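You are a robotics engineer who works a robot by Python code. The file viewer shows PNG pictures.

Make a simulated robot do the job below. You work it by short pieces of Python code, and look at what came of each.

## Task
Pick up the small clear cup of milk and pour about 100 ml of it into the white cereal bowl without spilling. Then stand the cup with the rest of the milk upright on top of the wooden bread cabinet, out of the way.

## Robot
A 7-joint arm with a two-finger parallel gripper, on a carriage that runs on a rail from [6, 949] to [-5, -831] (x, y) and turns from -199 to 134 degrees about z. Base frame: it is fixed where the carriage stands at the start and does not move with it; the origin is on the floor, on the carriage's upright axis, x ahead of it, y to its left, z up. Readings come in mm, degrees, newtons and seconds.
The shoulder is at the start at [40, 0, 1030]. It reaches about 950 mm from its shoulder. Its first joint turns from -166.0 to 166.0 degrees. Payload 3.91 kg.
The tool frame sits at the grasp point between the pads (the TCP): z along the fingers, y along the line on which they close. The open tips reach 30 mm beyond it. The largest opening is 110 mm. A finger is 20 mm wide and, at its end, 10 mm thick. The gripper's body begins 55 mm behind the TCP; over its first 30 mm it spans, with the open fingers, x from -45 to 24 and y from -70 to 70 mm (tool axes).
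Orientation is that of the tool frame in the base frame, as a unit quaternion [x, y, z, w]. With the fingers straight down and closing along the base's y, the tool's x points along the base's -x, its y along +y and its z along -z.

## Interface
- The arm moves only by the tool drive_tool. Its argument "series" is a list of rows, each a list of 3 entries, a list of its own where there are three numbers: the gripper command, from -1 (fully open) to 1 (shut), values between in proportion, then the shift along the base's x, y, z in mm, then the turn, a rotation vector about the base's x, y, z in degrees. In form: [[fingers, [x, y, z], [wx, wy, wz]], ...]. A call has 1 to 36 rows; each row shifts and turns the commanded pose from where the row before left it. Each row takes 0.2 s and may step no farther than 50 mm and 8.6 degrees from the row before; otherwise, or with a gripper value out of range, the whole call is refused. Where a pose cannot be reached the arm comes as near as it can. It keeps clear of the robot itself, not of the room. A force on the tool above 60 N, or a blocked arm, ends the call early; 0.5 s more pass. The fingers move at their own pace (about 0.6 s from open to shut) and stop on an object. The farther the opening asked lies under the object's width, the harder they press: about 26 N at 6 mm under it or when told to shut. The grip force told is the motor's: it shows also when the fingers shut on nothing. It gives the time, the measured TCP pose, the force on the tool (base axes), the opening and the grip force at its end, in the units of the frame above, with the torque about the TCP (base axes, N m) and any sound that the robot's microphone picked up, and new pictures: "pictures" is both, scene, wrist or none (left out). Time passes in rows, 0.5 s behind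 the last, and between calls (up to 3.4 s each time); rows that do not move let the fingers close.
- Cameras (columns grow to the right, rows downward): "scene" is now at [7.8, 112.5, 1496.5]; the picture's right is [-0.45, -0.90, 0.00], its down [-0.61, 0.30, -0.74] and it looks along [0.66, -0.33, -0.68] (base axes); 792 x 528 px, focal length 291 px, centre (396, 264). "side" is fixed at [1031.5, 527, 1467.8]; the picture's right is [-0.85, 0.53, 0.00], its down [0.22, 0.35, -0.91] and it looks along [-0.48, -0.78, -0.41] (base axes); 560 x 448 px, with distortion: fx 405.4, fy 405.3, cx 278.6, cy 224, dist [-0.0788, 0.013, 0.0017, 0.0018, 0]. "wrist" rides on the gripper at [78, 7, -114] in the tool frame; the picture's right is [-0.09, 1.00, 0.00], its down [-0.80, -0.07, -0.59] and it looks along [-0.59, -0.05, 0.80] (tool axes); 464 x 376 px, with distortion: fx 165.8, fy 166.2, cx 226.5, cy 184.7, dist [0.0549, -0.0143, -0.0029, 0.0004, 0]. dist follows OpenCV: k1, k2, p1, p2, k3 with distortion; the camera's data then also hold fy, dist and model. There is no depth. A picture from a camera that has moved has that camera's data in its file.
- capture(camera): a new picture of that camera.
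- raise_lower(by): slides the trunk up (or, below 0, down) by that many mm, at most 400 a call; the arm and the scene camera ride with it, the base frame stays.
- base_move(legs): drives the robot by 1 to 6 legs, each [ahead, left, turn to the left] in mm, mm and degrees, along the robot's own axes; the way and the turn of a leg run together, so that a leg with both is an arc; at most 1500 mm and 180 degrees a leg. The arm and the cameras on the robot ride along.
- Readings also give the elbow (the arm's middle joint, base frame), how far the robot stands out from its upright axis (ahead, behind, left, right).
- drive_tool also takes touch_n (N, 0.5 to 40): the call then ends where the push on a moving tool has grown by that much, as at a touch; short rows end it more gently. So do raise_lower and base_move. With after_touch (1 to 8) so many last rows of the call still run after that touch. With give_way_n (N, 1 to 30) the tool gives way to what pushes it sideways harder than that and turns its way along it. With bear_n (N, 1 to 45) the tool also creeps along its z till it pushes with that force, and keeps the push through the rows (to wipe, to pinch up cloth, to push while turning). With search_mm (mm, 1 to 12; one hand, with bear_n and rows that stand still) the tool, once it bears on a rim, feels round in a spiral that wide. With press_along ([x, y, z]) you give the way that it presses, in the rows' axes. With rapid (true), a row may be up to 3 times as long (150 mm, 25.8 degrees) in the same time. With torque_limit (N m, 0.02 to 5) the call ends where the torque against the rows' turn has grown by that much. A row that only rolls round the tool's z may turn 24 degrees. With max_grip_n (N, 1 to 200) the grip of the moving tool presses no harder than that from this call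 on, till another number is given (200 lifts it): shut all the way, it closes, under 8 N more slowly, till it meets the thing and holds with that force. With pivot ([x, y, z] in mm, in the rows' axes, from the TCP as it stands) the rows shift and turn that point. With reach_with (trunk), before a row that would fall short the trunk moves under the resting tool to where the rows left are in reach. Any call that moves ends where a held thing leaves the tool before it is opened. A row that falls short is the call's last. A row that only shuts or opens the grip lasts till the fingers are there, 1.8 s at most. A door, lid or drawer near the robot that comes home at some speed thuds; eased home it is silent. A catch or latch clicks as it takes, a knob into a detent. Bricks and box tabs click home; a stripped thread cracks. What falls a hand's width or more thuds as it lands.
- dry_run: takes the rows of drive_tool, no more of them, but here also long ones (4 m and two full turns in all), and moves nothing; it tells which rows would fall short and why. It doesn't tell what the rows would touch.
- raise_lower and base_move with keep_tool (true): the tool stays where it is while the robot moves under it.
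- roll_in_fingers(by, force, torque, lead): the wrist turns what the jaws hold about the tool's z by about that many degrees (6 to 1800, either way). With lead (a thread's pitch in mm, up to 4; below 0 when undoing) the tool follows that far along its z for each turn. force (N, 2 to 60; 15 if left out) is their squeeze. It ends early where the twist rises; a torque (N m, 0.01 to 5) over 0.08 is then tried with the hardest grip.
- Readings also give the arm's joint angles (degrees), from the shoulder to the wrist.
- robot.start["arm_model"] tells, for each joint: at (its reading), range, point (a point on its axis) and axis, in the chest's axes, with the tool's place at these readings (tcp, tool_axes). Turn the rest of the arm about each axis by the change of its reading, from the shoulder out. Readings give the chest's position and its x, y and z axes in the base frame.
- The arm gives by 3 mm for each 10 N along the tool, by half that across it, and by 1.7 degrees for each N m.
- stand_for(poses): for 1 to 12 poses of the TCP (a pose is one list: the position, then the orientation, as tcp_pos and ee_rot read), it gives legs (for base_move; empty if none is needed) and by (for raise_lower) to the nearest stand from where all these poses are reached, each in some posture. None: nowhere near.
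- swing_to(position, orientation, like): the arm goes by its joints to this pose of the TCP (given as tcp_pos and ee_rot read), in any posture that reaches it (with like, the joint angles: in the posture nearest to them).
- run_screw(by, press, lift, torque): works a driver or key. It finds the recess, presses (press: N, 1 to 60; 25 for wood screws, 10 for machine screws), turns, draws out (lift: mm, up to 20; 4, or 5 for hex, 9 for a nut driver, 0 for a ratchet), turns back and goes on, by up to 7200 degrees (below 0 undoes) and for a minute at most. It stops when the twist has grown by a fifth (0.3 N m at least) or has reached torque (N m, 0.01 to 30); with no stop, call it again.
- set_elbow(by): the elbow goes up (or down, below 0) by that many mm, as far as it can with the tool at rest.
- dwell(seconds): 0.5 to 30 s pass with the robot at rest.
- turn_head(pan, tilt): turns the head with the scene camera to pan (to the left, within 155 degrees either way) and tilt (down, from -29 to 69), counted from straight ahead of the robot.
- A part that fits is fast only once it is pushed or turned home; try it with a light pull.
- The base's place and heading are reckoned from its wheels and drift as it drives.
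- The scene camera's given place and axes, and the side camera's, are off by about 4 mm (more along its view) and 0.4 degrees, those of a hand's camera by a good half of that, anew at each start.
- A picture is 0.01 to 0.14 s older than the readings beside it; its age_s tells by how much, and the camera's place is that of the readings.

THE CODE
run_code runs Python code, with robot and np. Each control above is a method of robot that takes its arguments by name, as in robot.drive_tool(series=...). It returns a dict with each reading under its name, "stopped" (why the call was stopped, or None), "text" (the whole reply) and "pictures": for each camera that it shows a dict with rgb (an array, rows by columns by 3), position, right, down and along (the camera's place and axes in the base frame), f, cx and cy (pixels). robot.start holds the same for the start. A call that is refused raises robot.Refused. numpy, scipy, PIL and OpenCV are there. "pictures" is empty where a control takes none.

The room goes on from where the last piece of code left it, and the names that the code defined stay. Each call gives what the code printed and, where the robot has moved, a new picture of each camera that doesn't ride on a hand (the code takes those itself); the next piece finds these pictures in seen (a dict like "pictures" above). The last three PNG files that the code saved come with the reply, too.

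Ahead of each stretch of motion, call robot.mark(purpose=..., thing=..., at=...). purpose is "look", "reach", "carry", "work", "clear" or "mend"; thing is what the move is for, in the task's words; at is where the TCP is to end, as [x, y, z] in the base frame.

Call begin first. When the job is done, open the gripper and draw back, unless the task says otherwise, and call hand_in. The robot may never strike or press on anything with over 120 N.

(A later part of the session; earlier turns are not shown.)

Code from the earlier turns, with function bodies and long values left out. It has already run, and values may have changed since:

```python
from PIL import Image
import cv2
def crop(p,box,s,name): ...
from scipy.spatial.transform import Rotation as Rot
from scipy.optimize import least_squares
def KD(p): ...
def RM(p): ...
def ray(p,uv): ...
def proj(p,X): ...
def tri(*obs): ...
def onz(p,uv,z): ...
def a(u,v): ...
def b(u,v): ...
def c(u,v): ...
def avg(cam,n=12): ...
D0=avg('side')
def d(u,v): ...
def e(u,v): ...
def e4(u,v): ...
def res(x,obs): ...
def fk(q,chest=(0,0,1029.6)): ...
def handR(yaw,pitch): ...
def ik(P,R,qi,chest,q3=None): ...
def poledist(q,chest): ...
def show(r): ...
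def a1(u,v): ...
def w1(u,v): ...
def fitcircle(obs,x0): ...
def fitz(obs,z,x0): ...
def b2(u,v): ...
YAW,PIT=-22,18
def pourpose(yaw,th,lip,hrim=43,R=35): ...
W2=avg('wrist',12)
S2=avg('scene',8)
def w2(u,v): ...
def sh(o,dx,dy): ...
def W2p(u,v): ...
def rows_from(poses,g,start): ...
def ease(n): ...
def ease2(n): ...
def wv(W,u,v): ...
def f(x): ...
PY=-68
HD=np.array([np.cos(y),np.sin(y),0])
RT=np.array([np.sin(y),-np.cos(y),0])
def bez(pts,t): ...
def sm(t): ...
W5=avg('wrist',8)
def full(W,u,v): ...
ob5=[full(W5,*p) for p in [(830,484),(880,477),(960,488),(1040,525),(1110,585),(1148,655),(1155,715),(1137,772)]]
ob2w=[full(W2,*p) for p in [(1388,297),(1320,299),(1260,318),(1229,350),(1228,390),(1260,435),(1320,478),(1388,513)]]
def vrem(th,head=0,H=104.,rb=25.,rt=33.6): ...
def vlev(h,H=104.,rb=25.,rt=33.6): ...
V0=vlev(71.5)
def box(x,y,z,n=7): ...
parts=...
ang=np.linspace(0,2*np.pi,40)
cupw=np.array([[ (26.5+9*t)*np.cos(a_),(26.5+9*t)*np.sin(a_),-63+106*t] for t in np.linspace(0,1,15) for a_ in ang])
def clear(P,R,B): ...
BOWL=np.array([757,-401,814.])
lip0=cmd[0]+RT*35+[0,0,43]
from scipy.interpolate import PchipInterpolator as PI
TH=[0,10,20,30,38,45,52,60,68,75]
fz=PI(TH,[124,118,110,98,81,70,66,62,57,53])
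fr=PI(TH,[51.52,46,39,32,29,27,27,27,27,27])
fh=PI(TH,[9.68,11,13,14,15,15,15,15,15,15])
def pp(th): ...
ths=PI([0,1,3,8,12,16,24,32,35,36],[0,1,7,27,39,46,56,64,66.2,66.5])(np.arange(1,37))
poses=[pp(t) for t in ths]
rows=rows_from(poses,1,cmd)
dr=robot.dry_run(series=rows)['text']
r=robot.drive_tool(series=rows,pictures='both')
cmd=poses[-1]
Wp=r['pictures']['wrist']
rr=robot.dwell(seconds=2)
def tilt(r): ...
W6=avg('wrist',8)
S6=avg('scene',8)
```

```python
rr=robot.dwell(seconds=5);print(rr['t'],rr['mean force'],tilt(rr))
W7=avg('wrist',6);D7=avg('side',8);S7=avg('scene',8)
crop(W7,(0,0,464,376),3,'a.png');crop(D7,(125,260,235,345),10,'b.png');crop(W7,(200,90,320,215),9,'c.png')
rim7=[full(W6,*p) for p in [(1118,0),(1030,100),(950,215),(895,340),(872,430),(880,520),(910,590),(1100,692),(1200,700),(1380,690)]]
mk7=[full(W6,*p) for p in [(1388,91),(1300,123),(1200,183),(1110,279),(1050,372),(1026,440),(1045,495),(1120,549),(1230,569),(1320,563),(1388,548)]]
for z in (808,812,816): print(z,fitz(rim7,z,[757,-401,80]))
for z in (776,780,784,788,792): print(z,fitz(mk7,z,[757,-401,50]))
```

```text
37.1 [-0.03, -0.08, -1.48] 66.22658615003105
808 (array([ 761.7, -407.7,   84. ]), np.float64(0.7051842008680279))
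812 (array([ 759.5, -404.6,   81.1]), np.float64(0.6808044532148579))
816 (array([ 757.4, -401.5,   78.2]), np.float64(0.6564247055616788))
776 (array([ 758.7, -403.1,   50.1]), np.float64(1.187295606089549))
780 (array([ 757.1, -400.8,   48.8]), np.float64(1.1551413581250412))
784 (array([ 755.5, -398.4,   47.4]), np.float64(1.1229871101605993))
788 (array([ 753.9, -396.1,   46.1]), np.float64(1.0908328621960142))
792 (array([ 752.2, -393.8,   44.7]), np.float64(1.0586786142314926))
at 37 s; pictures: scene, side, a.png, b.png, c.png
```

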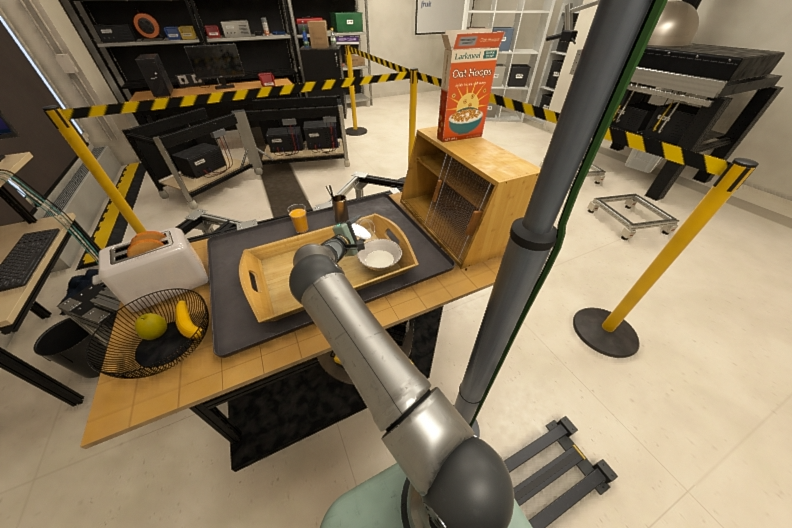

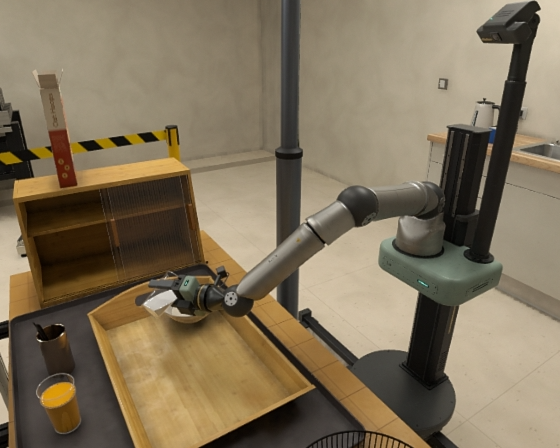

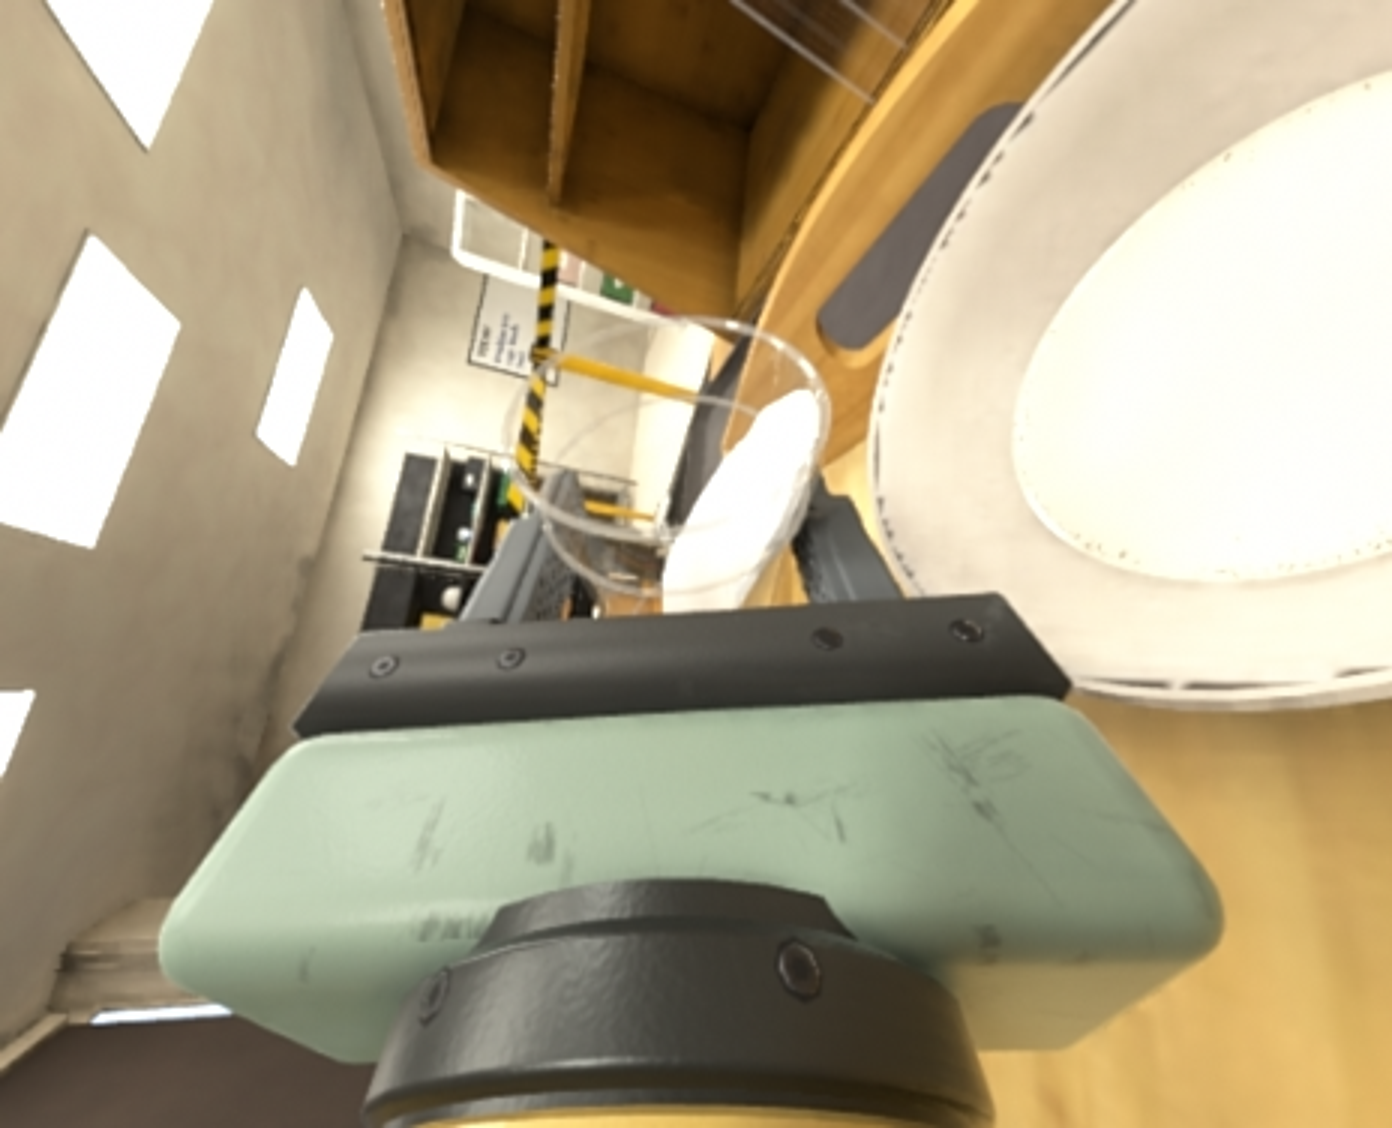

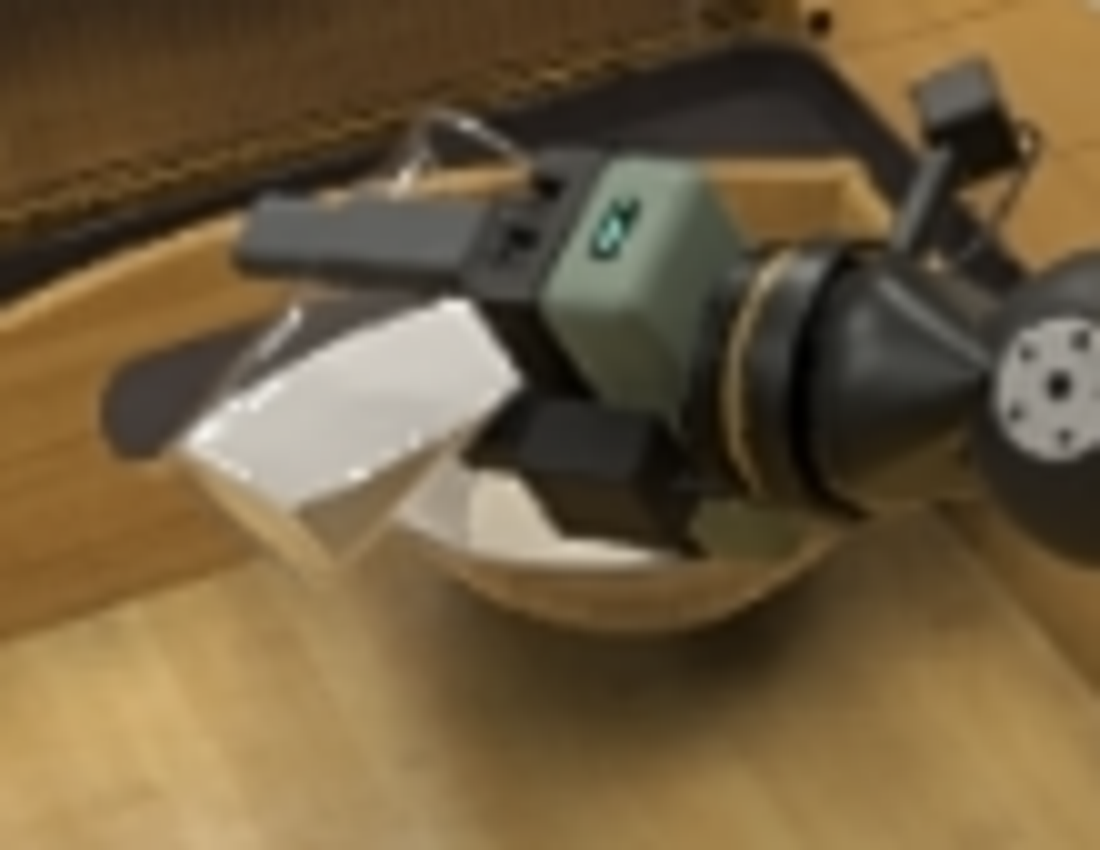

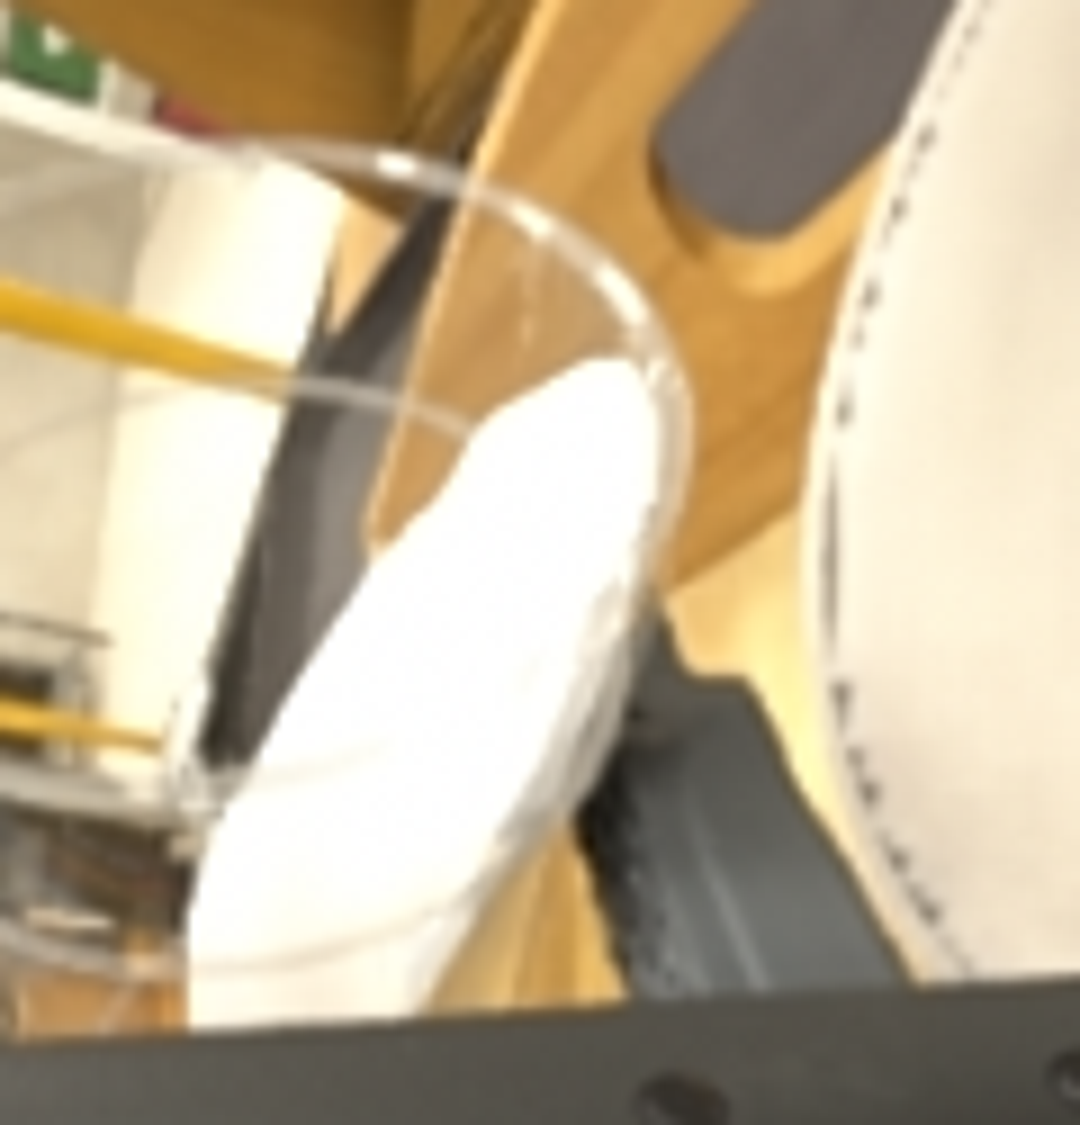

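```python
from PIL import ImageDraw
def overlay(p,box_,s,curves,name,off=(0,0)):
    im=Image.fromarray(p['rgb']).crop(box_);im=im.resize((im.width*s,im.height*s),Image.BICUBIC);dr=ImageDraw.Draw(im)
    for X,col in curves:
        for u,v in (proj(p,X)+off-box_[:2]+.5)*s-.5: dr.ellipse([u-1.5,v-1.5,u+1.5,v+1.5],fill=col)
    im.save(name)
# joint fit in the wrist camera: cup frame = base axes at the upright pose W5
def w7(u,v): return (W7,(200+(u+.5)/9-.5,90+(v+.5)/9-.5))
rim5=[wv(W5,*p) for p in [(292,640),(305,580),(360,505),(440,447),(550,410),(650,400),(770,415),(840,448),(893,492),(931,585),(903,690),(850,742),(590,826),(470,815),(385,788),(310,710)]]
milk5=[wv(W5,*p) for p in [(409,805),(440,722),(520,654),(650,621),(760,646),(830,700),(862,780),(843,860),(443,893),(620,970)]]
ring5=[wv(W5,*p) for p in [(371,760),(420,647),(510,582),(645,555),(750,573),(840,630),(882,690),(880,810),(780,915),(470,922),(395,848)]]
tl=[w7(*p) for p in [(190,920),(215,830),(290,695),(370,575),(430,505),(490,415),(560,372),(610,358),(648,385),(657,440),(640,530),(590,630),(555,740),(500,845),(440,980)]]
Rrel=RM(W7).T@RM(W5)   # upright axes -> tilted axes
print('tilt by camera',np.degrees(np.arccos(Rrel[2,2])))
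C5=np.array(W5['position']);C7=np.array(W7['position'])
def f(x):
    cx,cy,zr,zm,rm,zg,rg=x
    return [np.linalg.norm(onz(*q,zr)[:2]-x[:2])-35.0 for q in rim5]+[np.linalg.norm(onz(*q,zm)[:2]-x[:2])-rm for q in milk5]+[np.linalg.norm(onz(*q,zg)[:2]-x[:2])-rg for q in ring5]
s=least_squares(f,[835,-358,935,903,30,912,33]);print(s.x,np.std(s.fun));cf=s.x
RC5=np.array([cf[0],cf[1],cf[2]]);RC7=C7+Rrel@(RC5-C5)
lip=RC7+Rrel@(RT*34.2);print('lip',lip)
for hd in (-1,0,1,2,3):
    X=np.array([onz(*q,lip[2]+hd) for q in tl]);L=(X-RC7)@Rrel
    print(hd,[(round(l[2]),round(np.hypot(l[0],l[1]),1)) for l in L.tolist()].__str__().replace('np.float64',''))
```

```text
tilt by camera 66.467423169378
[ 837.1 -364.7  931.6  898.7   30.9  908.4   34. ] 0.40148543331035164
lip [ 783.5 -381.   870.3]
-1 [(-108, (29.1)), (-97, (34.8)), (-69, (34.0)), (-46, (33.6)), (-33, (32.9)), (-21, (35.2)), (-11, (34.3)), (-5, (34.3)), (-3, (34.2)), (-3, (34.0)), (-7, (33.3)), (-14, (31.0)), (-21, (30.8)), (-30, (29.2)), (-42, (29.8))]
0 [(-104, (27.0)), (-94, (32.5)), (-66, (31.7)), (-44, (31.5)), (-31, (31.1)), (-19, (33.5)), (-10, (33.1)), (-4, (33.4)), (-1, (33.7)), (-2, (33.7)), (-5, (33.3)), (-13, (31.2)), (-19, (31.2)), (-28, (29.9)), (-40, (30.7))]
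1 [(-101, (24.9)), (-91, (30.2)), (-64, (29.5)), (-42, (29.5)), (-29, (29.4)), (-18, (32.0)), (-8, (31.9)), (-3, (32.5)), (0, (33.2)), (0, (33.5)), (-4, (33.3)), (-11, (31.5)), (-17, (31.7)), (-26, (30.6)), (-38, (31.7))]
2 [(-98, (22.8)), (-87, (27.9)), (-61, (27.3)), (-40, (27.5)), (-27, (27.7)), (-16, (30.4)), (-7, (30.8)), (-1, (31.7)), (1, (32.8)), (1, (33.4)), (-3, (33.5)), (-10, (31.8)), (-16, (32.3)), (-25, (31.4)), (-36, (32.6))]
3 [(-95, (20.8)), (-84, (25.6)), (-59, (25.0)), (-38, (25.6)), (-25, (26.1)), (-14, (29.0)), (-5, (29.8)), (0, (31.1)), (3, (32.5)), (2, (33.3)), (-1, (33.6)), (-8, (32.2)), (-14, (32.9)), (-23, (32.2)), (-34, (33.6))]
at 37 s; pictures: none, as the robot has not moved
```

```python
def vol(th,head,H=104.,prof=None,level=None):
    z=np.linspace(-H,0,1500);rr=np.interp(z,[-H,-24,-22,0],prof or [25.2,31.3,32.6,34.2])
    if level is not None: return (np.pi*rr**2*(z<level)).mean()*H/1000
    t=np.radians(th);x0=rr[-1]-(-z*np.cos(t)+head)/np.sin(t);u=np.clip(x0/rr,-1,1)
    return (rr**2*(np.arccos(u)-u*np.sqrt(1-u*u))).mean()*H/1000
print(vol(0,0,level=-32.9),vol(66.4,.6),vol(66.4,1.5))
def enh(p,box_,s,name,lo,hi):
    g=p['f32'].mean(2)[box_[1]:box_[3],box_[0]:box_[2]]
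    g=cv2.resize(g,None,fx=s,fy=s,interpolation=cv2.INTER_CUBIC)
    return np.clip((g-lo)/(hi-lo)*255,0,255).astype(np.uint8)
A=np.hstack([enh(S2,(352,234,408,278),12,'',150,225),enh(S7,(352,234,408,278),12,'',120,235)])
Image.fromarray(A).save('a.png')
Image.fromarray(enh(D0,(154,278,224,330),14,'',100,200)).save('b.png')
Image.fromarray(enh(W2,(394,90,464,200),10,'',170,255)).save('c.png')
mk8=[full(W7,*p) for p in [(1388,70),(1300,104),(1200,162),(1100,263),(1040,355),(1013,435),(1033,505),(1110,561),(1230,582),(1320,576),(1388,561)]]
for z in (772,776,780,784): print(z,fitz(mk8,z,[757,-401,50]))
```

```text
174.44371870795013 77.38903336606549 82.28545041816433
772 (array([ 761.7, -407.1,   55.7]), np.float64(0.8697313806900537))
776 (array([ 760.1, -404.7,   54.2]), np.float64(0.8467984504147608))
780 (array([ 758.4, -402.4,   52.7]), np.float64(0.8238655201394912))
784 (array([ 756.8, -400. ,   51.3]), np.float64(0.8009325898642172))
at 37 s; pictures: a.png, b.png, c.png
```

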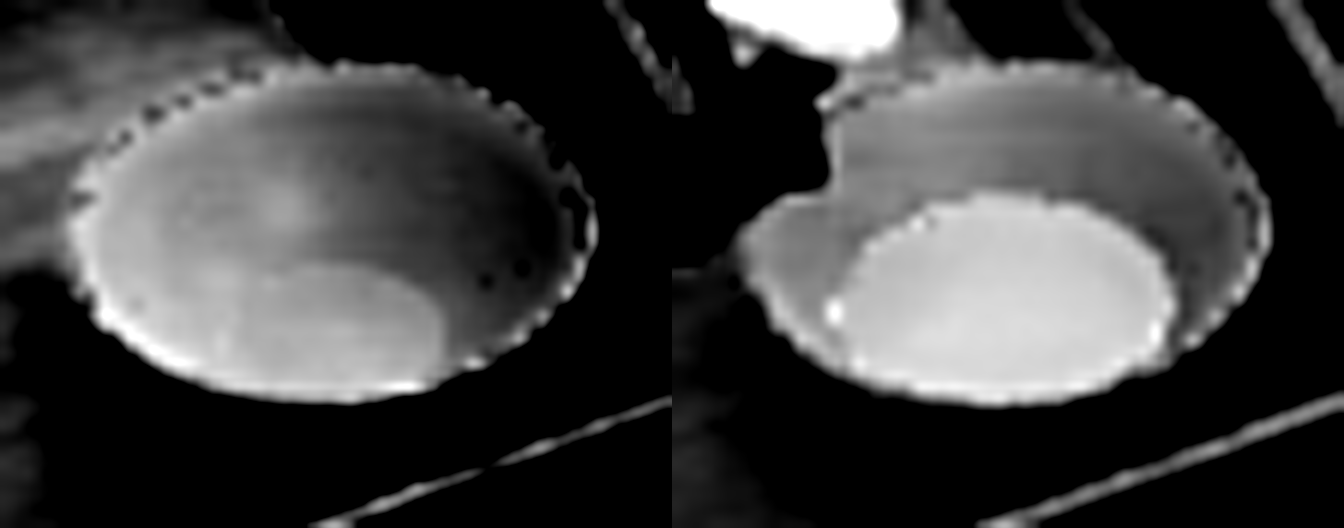

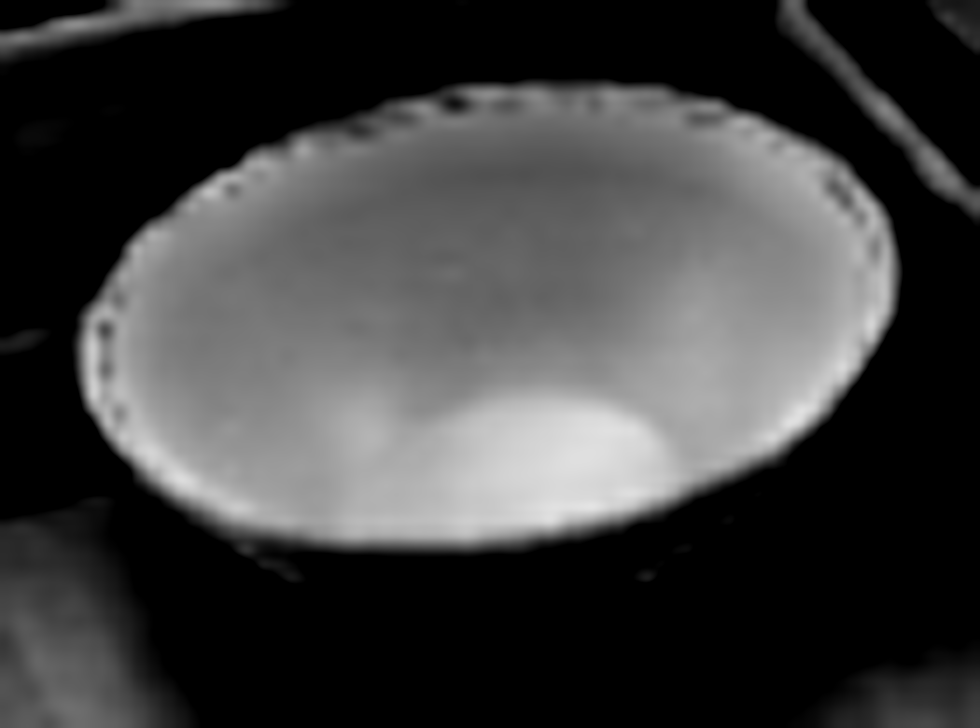

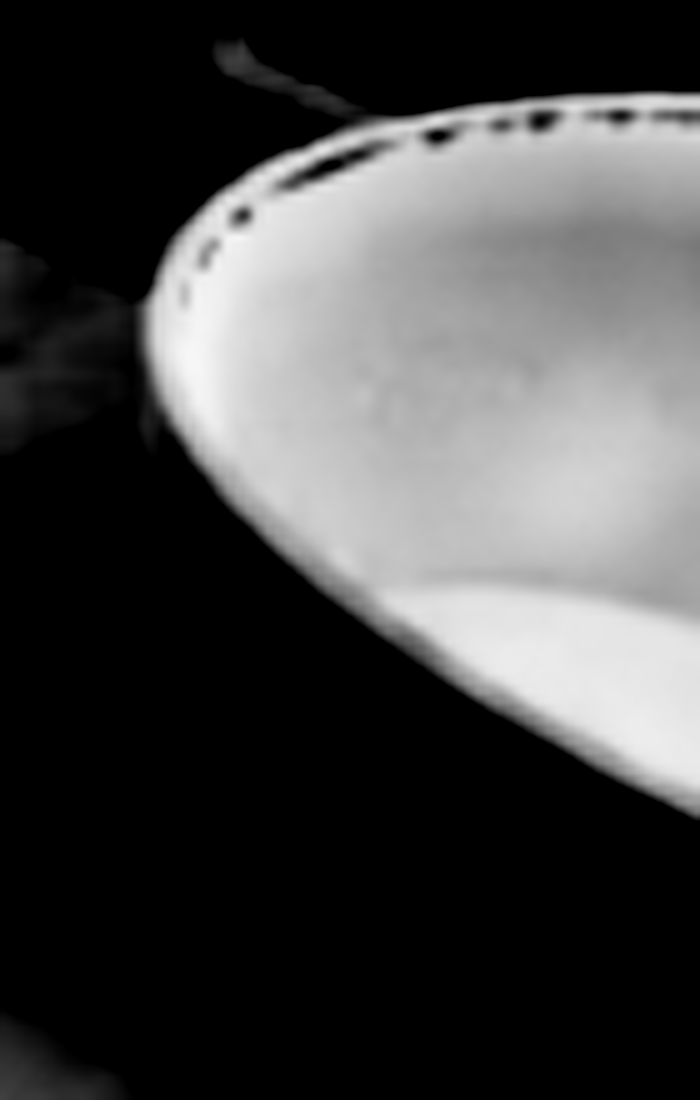

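```python
def pk(p,x0,y0,s,pts): return [(p,(x0+(u+.5)/s-.5,y0+(v+.5)/s-.5)) for u,v in pts]
srim=pk(S2,352,234,12,[(68,235),(100,150),(200,85),(350,62),(480,88),(560,145),(598,228),(570,300),(470,372),(340,403),(200,385),(100,322)])
sfl=pk(S2,352,234,12,[(275,275),(335,262),(390,272),(430,297),(445,330),(438,362)])
smk=pk(S7,352,234,12,[(u-672,v) for u,v in [(828,312),(860,250),(920,215),(1000,192),(1080,203),(1140,240),(1175,300),(1160,348)]])
drim=pk(D0,154,278,14,[(78,345),(130,245),(250,157),(420,95),(560,82),(700,95),(830,155),(898,265),(870,360),(770,462),(620,528),(430,552),(250,530),(120,450)])
dfl=pk(D0,154,278,14,[(430,420),(480,398),(545,388),(610,402),(660,435),(682,470)])
wfl=pk(W2,394,90,10,[(385,592),(480,582),(590,590),(695,618)])
cs=fitz(srim,812,[757,-401,81]);cd=fitz(drim,812,[757,-401,81]);cw=fitz(ob2w,812,[757,-401,81]);print(cs,cd,cw)
def conc(groups,x0):
    def f(x): return [np.linalg.norm(onz(*o,x[0])[:2]-c_[:2])-x[1] for ob,c_ in groups for o in ob]
    s=least_squares(f,x0);return s.x,np.std(s.fun)
print('floor',conc([(sfl,cs[0])],[770,30]),conc([(dfl,cd[0])],[770,30]),conc([(sfl,cs[0]),(dfl,cd[0]),(wfl,cw[0])],[770,30]))
print('milk',conc([(smk,cs[0])],[780,50]),conc([(smk,cs[0]),(mk8,np.array([759.5,-404.6]))],[780,50]))
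```

```text
(array([ 758.3, -411.9,   80.1]), np.float64(0.6474404237290924)) (array([ 747.8, -409.4,   81.6]), np.float64(0.7535556717609905)) (array([ 757.9, -401. ,   81.8]), np.float64(0.665746028759938))
floor (array([766.4,  34.2]), np.float64(0.45732240286363224)) (array([766.8,  33.1]), np.float64(0.8581386007151928)) (array([766.1,  33.9]), np.float64(0.7432183219614636))
milk (array([779.7,  52.7]), np.float64(1.3795231644757298)) (array([778. ,  53.5]), np.float64(1.4272769514713977))
at 37 s; pictures: none, as the robot has not moved
```

```python
ms=[robot.dwell(seconds=3)['mean force'] for i in range(5)];print(ms,np.mean(ms,0).round(2).tolist())
def cupcurves(RC,Rr,zl,prof=[25.2,31.3,32.6,34.2],H=104):
    an=np.linspace(0,2*np.pi,50);cv=[]
    for z,rr_ in ((0,35),(-H,prof[0])): cv.append((np.c_[rr_*np.cos(an),rr_*np.sin(an),an*0+z]@Rr.T+RC,'blue'))
    zz=np.linspace(-H,0,400);rr_=np.interp(zz,[-H,-24,-22,0],prof);pts=[]
    for a_ in np.linspace(0,2*np.pi,80):
        X=np.c_[rr_*np.cos(a_),rr_*np.sin(a_),zz]@Rr.T+RC;i=np.argmin(abs(X[:,2]-zl))
        if abs(X[i,2]-zl)<.3: pts.append(X[i])
    cv.append((np.array(pts),'red'));return cv
W8=avg('wrist',6);D8=avg('side',8);S8=avg('scene',8)
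cv=cupcurves(RC7+[-1,2,4]*np.array([1,1,0]),Rrel,lip[2]+.6)
overlay(D8,np.array((125,260,215,335)),12,cv,'a.png',off=(1.6,-2.6))
overlay(W8,np.array((150,90,320,215)),7,cupcurves(RC7,Rrel,lip[2]+.6),'b.png')
A=np.hstack([enh(p,(320,10,464,215),4,'',190,255) for p in (W6,W8)]);Image.fromarray(A).save('c.png')
```

```text
[[-0.15, 0.08, -1.32], [0.05, 0.04, -1.3], [-0.15, -0.05, -1.2], [0.1, 0.04, -1.32], [0.07, 0.01, -1.28]] [-0.02, 0.02, -1.28]
at 52 s; pictures: scene, side, a.png, b.png, c.png
```

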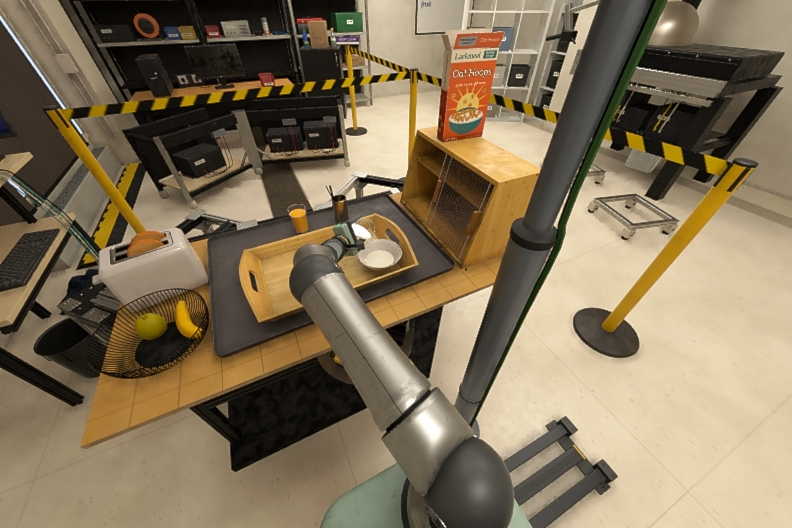

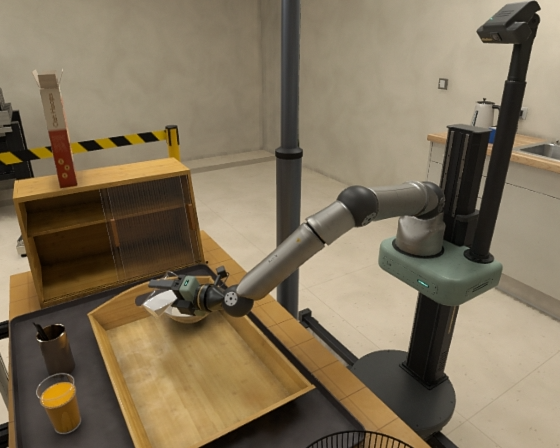

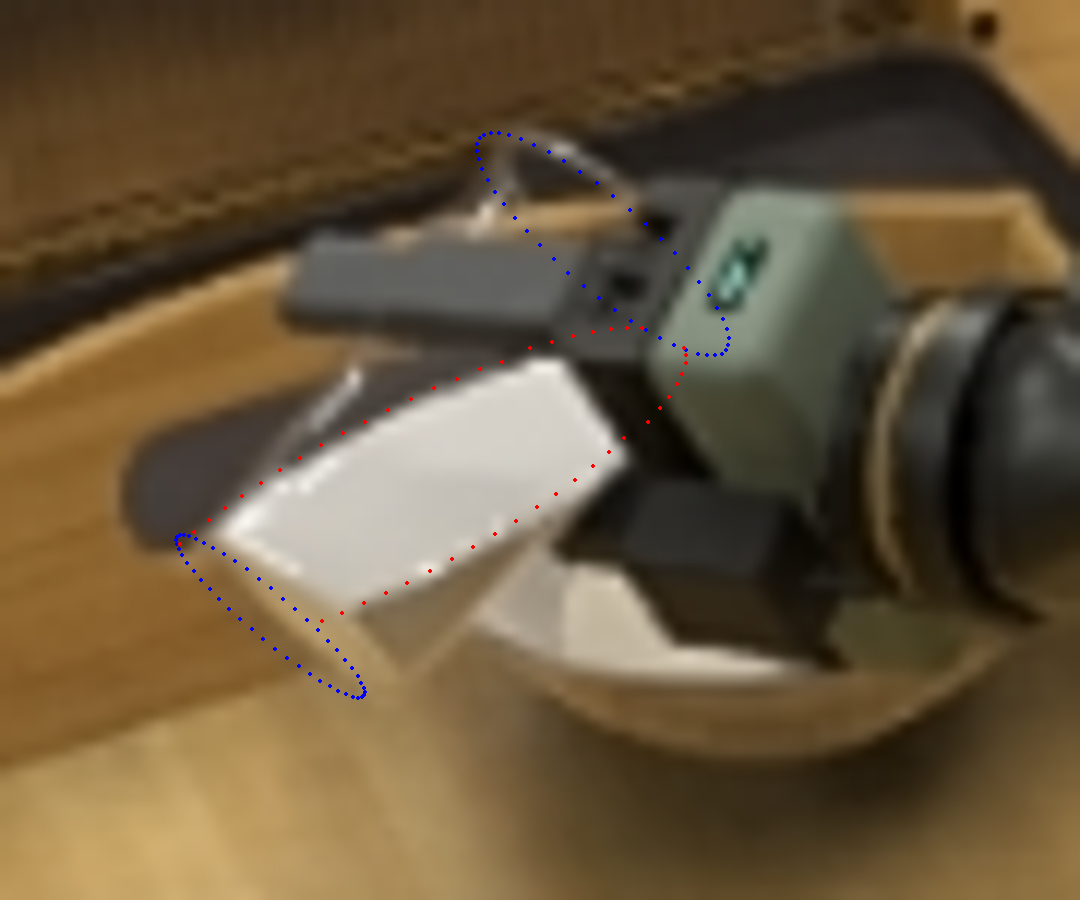

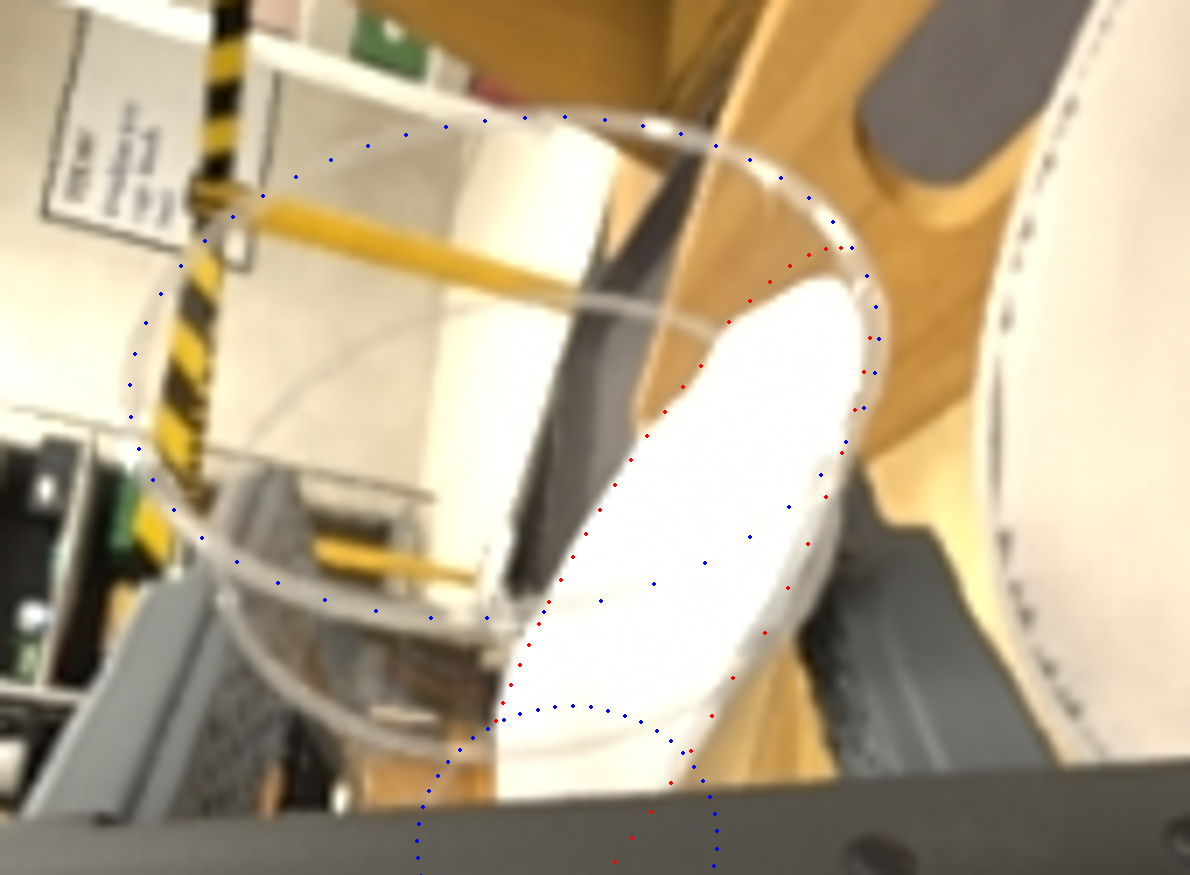

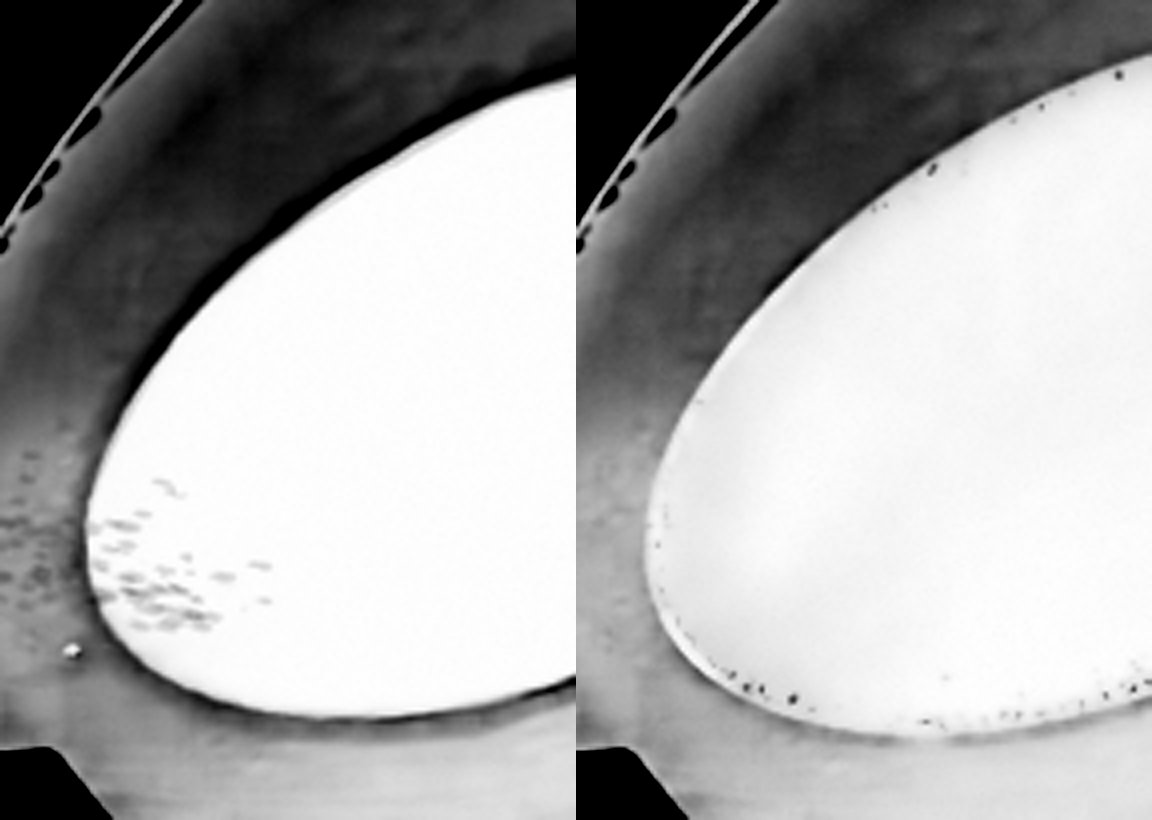

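```python
poses=[pp(66.5+3.5*t) for t in ease2(5)];rows=rows_from(poses,1,cmd)
robot.mark(purpose='work',thing='pour about 100 ml of milk into the white cereal bowl',at=poses[-1][0].tolist())
r=robot.drive_tool(series=rows,pictures='wrist');cmd=poses[-1];show(r);Wq=r['pictures']['wrist']
rr=robot.dwell(seconds=2);W9=avg('wrist',3);print(rr['t'],rr['mean force'],tilt(rr))
rr=robot.dwell(seconds=6);print(rr['t'],rr['mean force'],tilt(rr))
W10=avg('wrist',6);S10=avg('scene',8)
crop(Wq,(0,0,464,376),2,'a.png');crop(W10,(0,0,464,376),3,'b.png')
A=np.hstack([enh(S8,(352,234,408,278),12,'',120,235),enh(S10,(352,234,408,278),12,'',120,235)]);Image.fromarray(A).save('c.png')
```

```text
stopped None
t 53.6
tcp_pos [824.3, -357.2, 887.6]
ee_rot [0.363, -0.649, 0.658, -0.115]
ft_force [0.1, 0.1, -1.8]
wrist_torque [0.05, 0.05, -0.02]
finger_gap 64.8
grasp_force 10.0
joint angles [-15.9, 72.6, -27.8, 63.9, -92.7, 45.1, 32.3]
elbow [404.9, -133.3, 1113.8]
robot x, y, heading [-0.3, -218.0, 0.2]
chest position [-1.5, -219.9, 1030.1]
joints allow a turn about the tool's z of [140.0, -200.0]
55.7 [-0.14, 0.05, -1.21] 69.77846361001433
62.3 [0.04, 0.03, -1.07] 69.77846361001433
at 62 s; pictures: scene, side, a.png, b.png, c.png
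```

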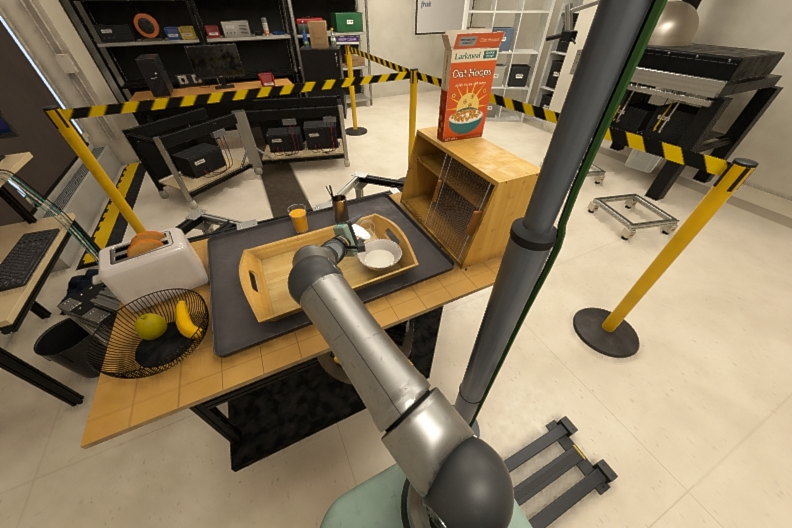

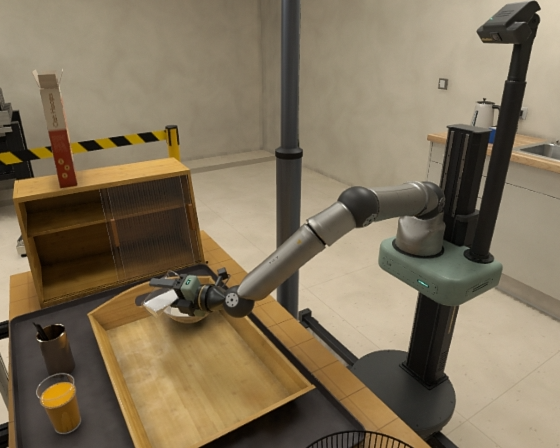

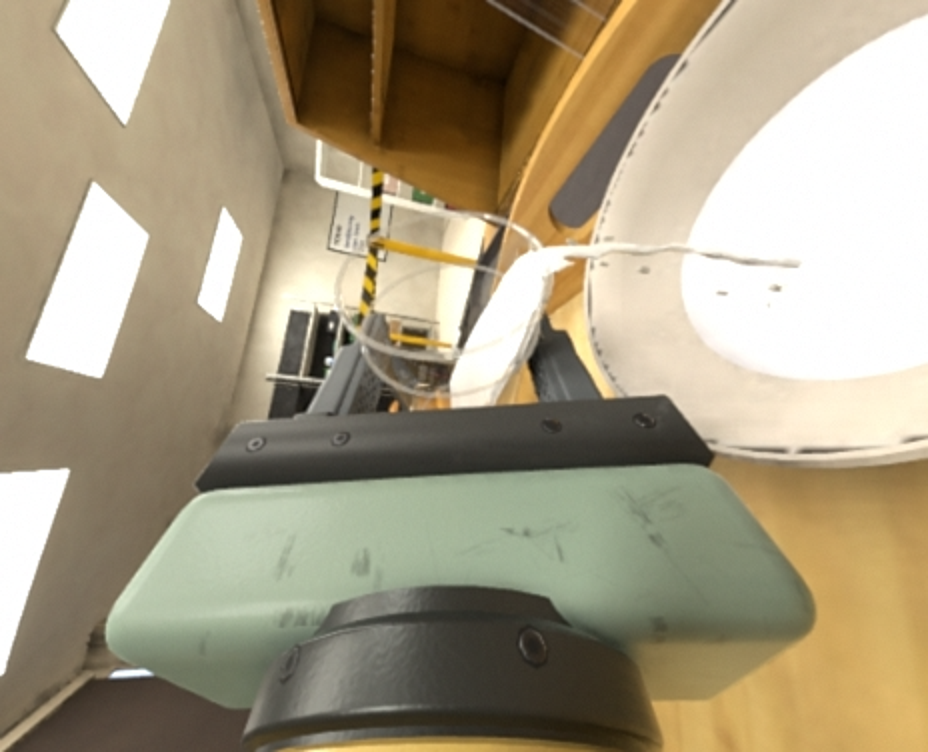

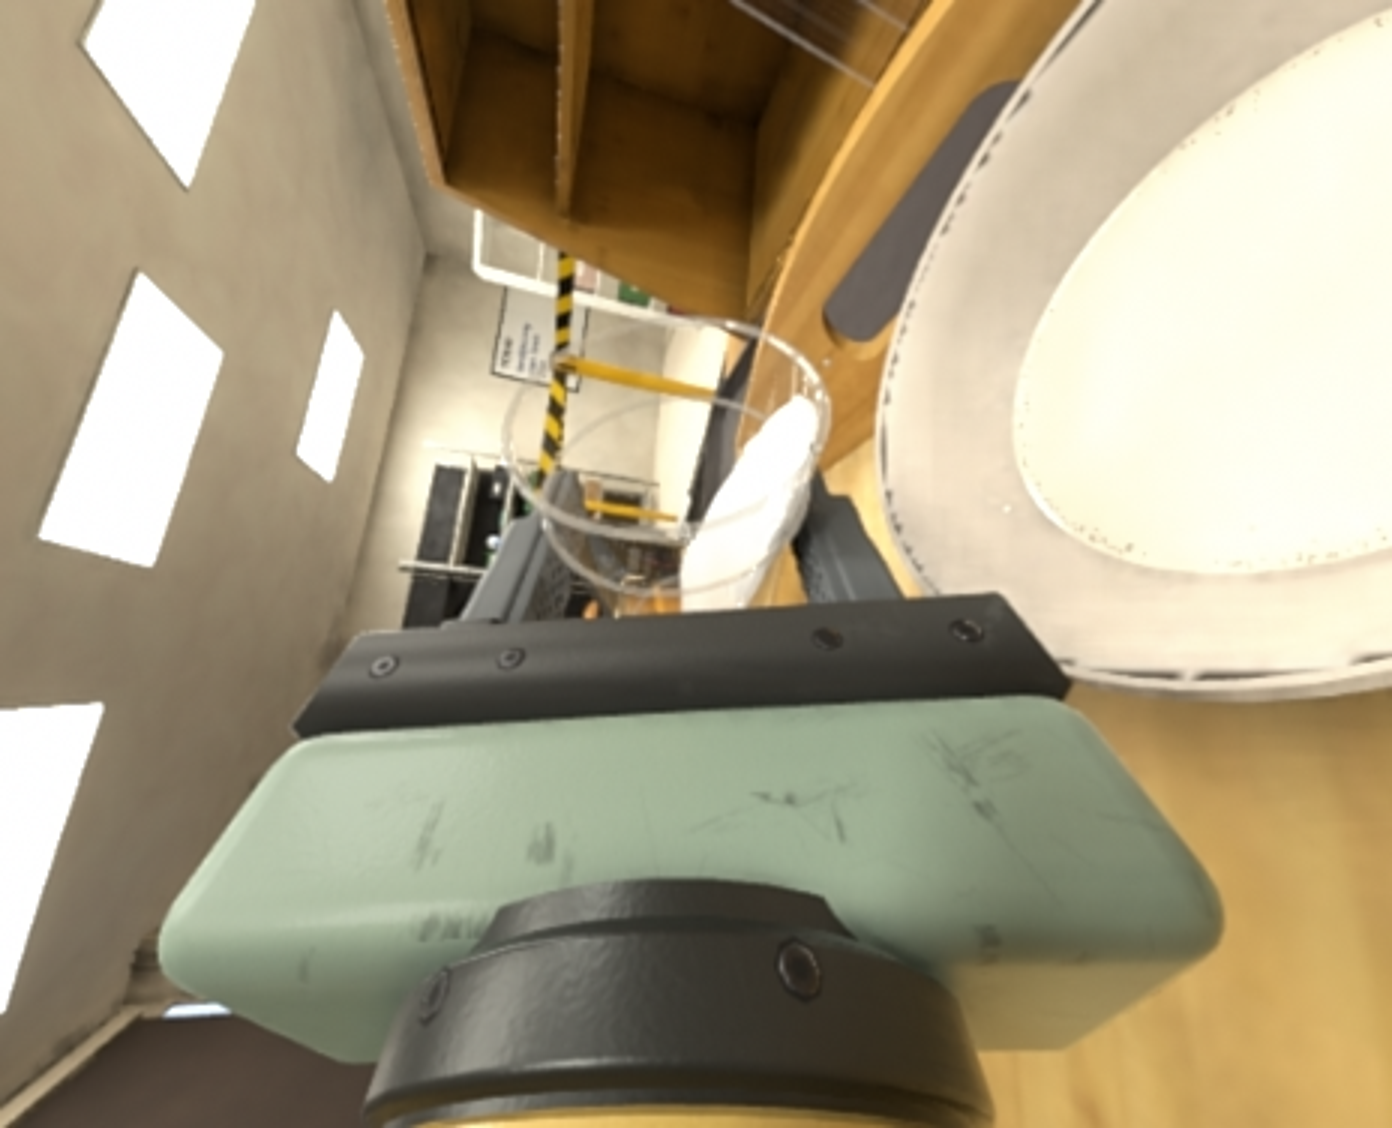

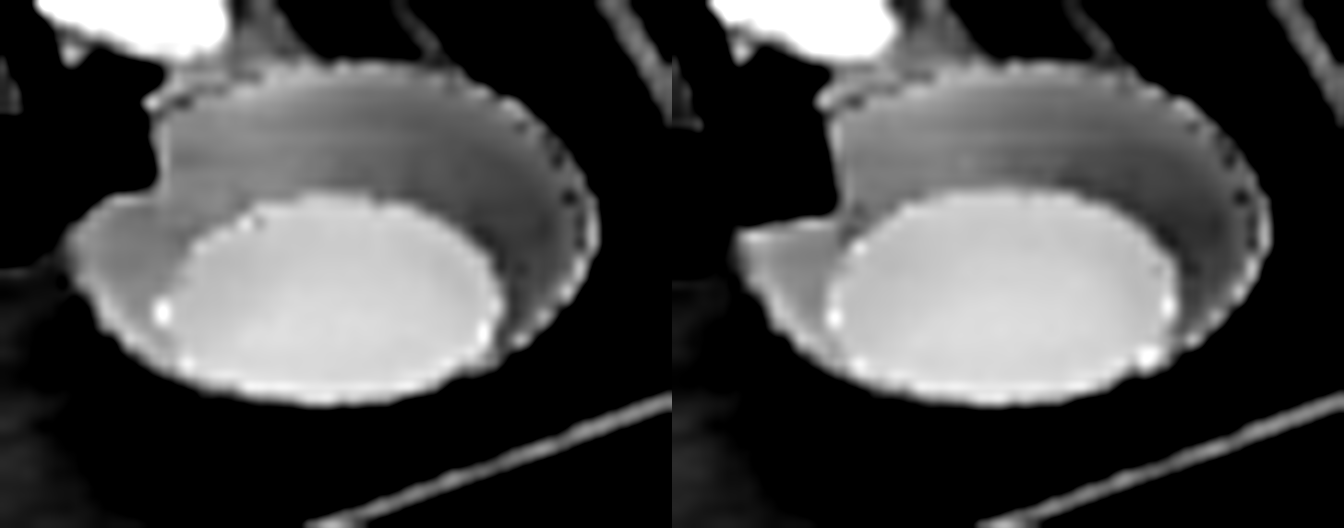

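```python
poses=[]
for t in ease2(16):
    th=70*(1-t);P,R=pp(th);poses.append((P+np.array([-12,-25,70])*np.clip((t-.25)/.75,0,1)**2,R))
rows=rows_from(poses,1,cmd)
dr=robot.dry_run(series=rows)['text'];print(dr,[min(v[0] for v in clear(*p,BOWL).values()) for p in poses]);assert dr.startswith('every')
robot.mark(purpose='carry',thing='cup with the rest of the milk to the top of the bread cabinet',at=[680,-800,1146])
r=robot.drive_tool(series=rows);cmd=poses[-1];show(r)
rr=robot.dwell(seconds=3);print(rr['t'],rr['mean force'],tilt(rr))
W11=avg('wrist',8);D11=avg('side',8)
crop(W11,(120,40,350,230),6,'a.png');crop(D11,(80,220,290,400),6,'b.png')
```

```text
every row is in reach [11, 11, 11, 11, 9, 10, 17, 19, 27, 37, 49, 60, 71, 80, 86, 88]
stopped None
t 65.9
tcp_pos [821.9, -384.1, 965.4]
ee_rot [0.671, -0.453, 0.488, 0.328]
ft_force [0.1, 0.2, -0.5]
wrist_torque [0.01, 0.02, -0.02]
finger_gap 64.8
grasp_force 9.9
joint angles [-5.8, 68.0, -11.8, 46.3, -70.1, 60.2, -72.7]
elbow [403.8, -189.4, 1138.6]
robot x, y, heading [-0.3, -218.0, 0.2]
chest position [-1.4, -219.9, 1030.1]
joints allow a turn about the tool's z of [250.0, -100.0]
68.9 [-0.05, 0.25, -1.22] 0.1372912622870813
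at 69 s; pictures: scene, side, a.png, b.png
```

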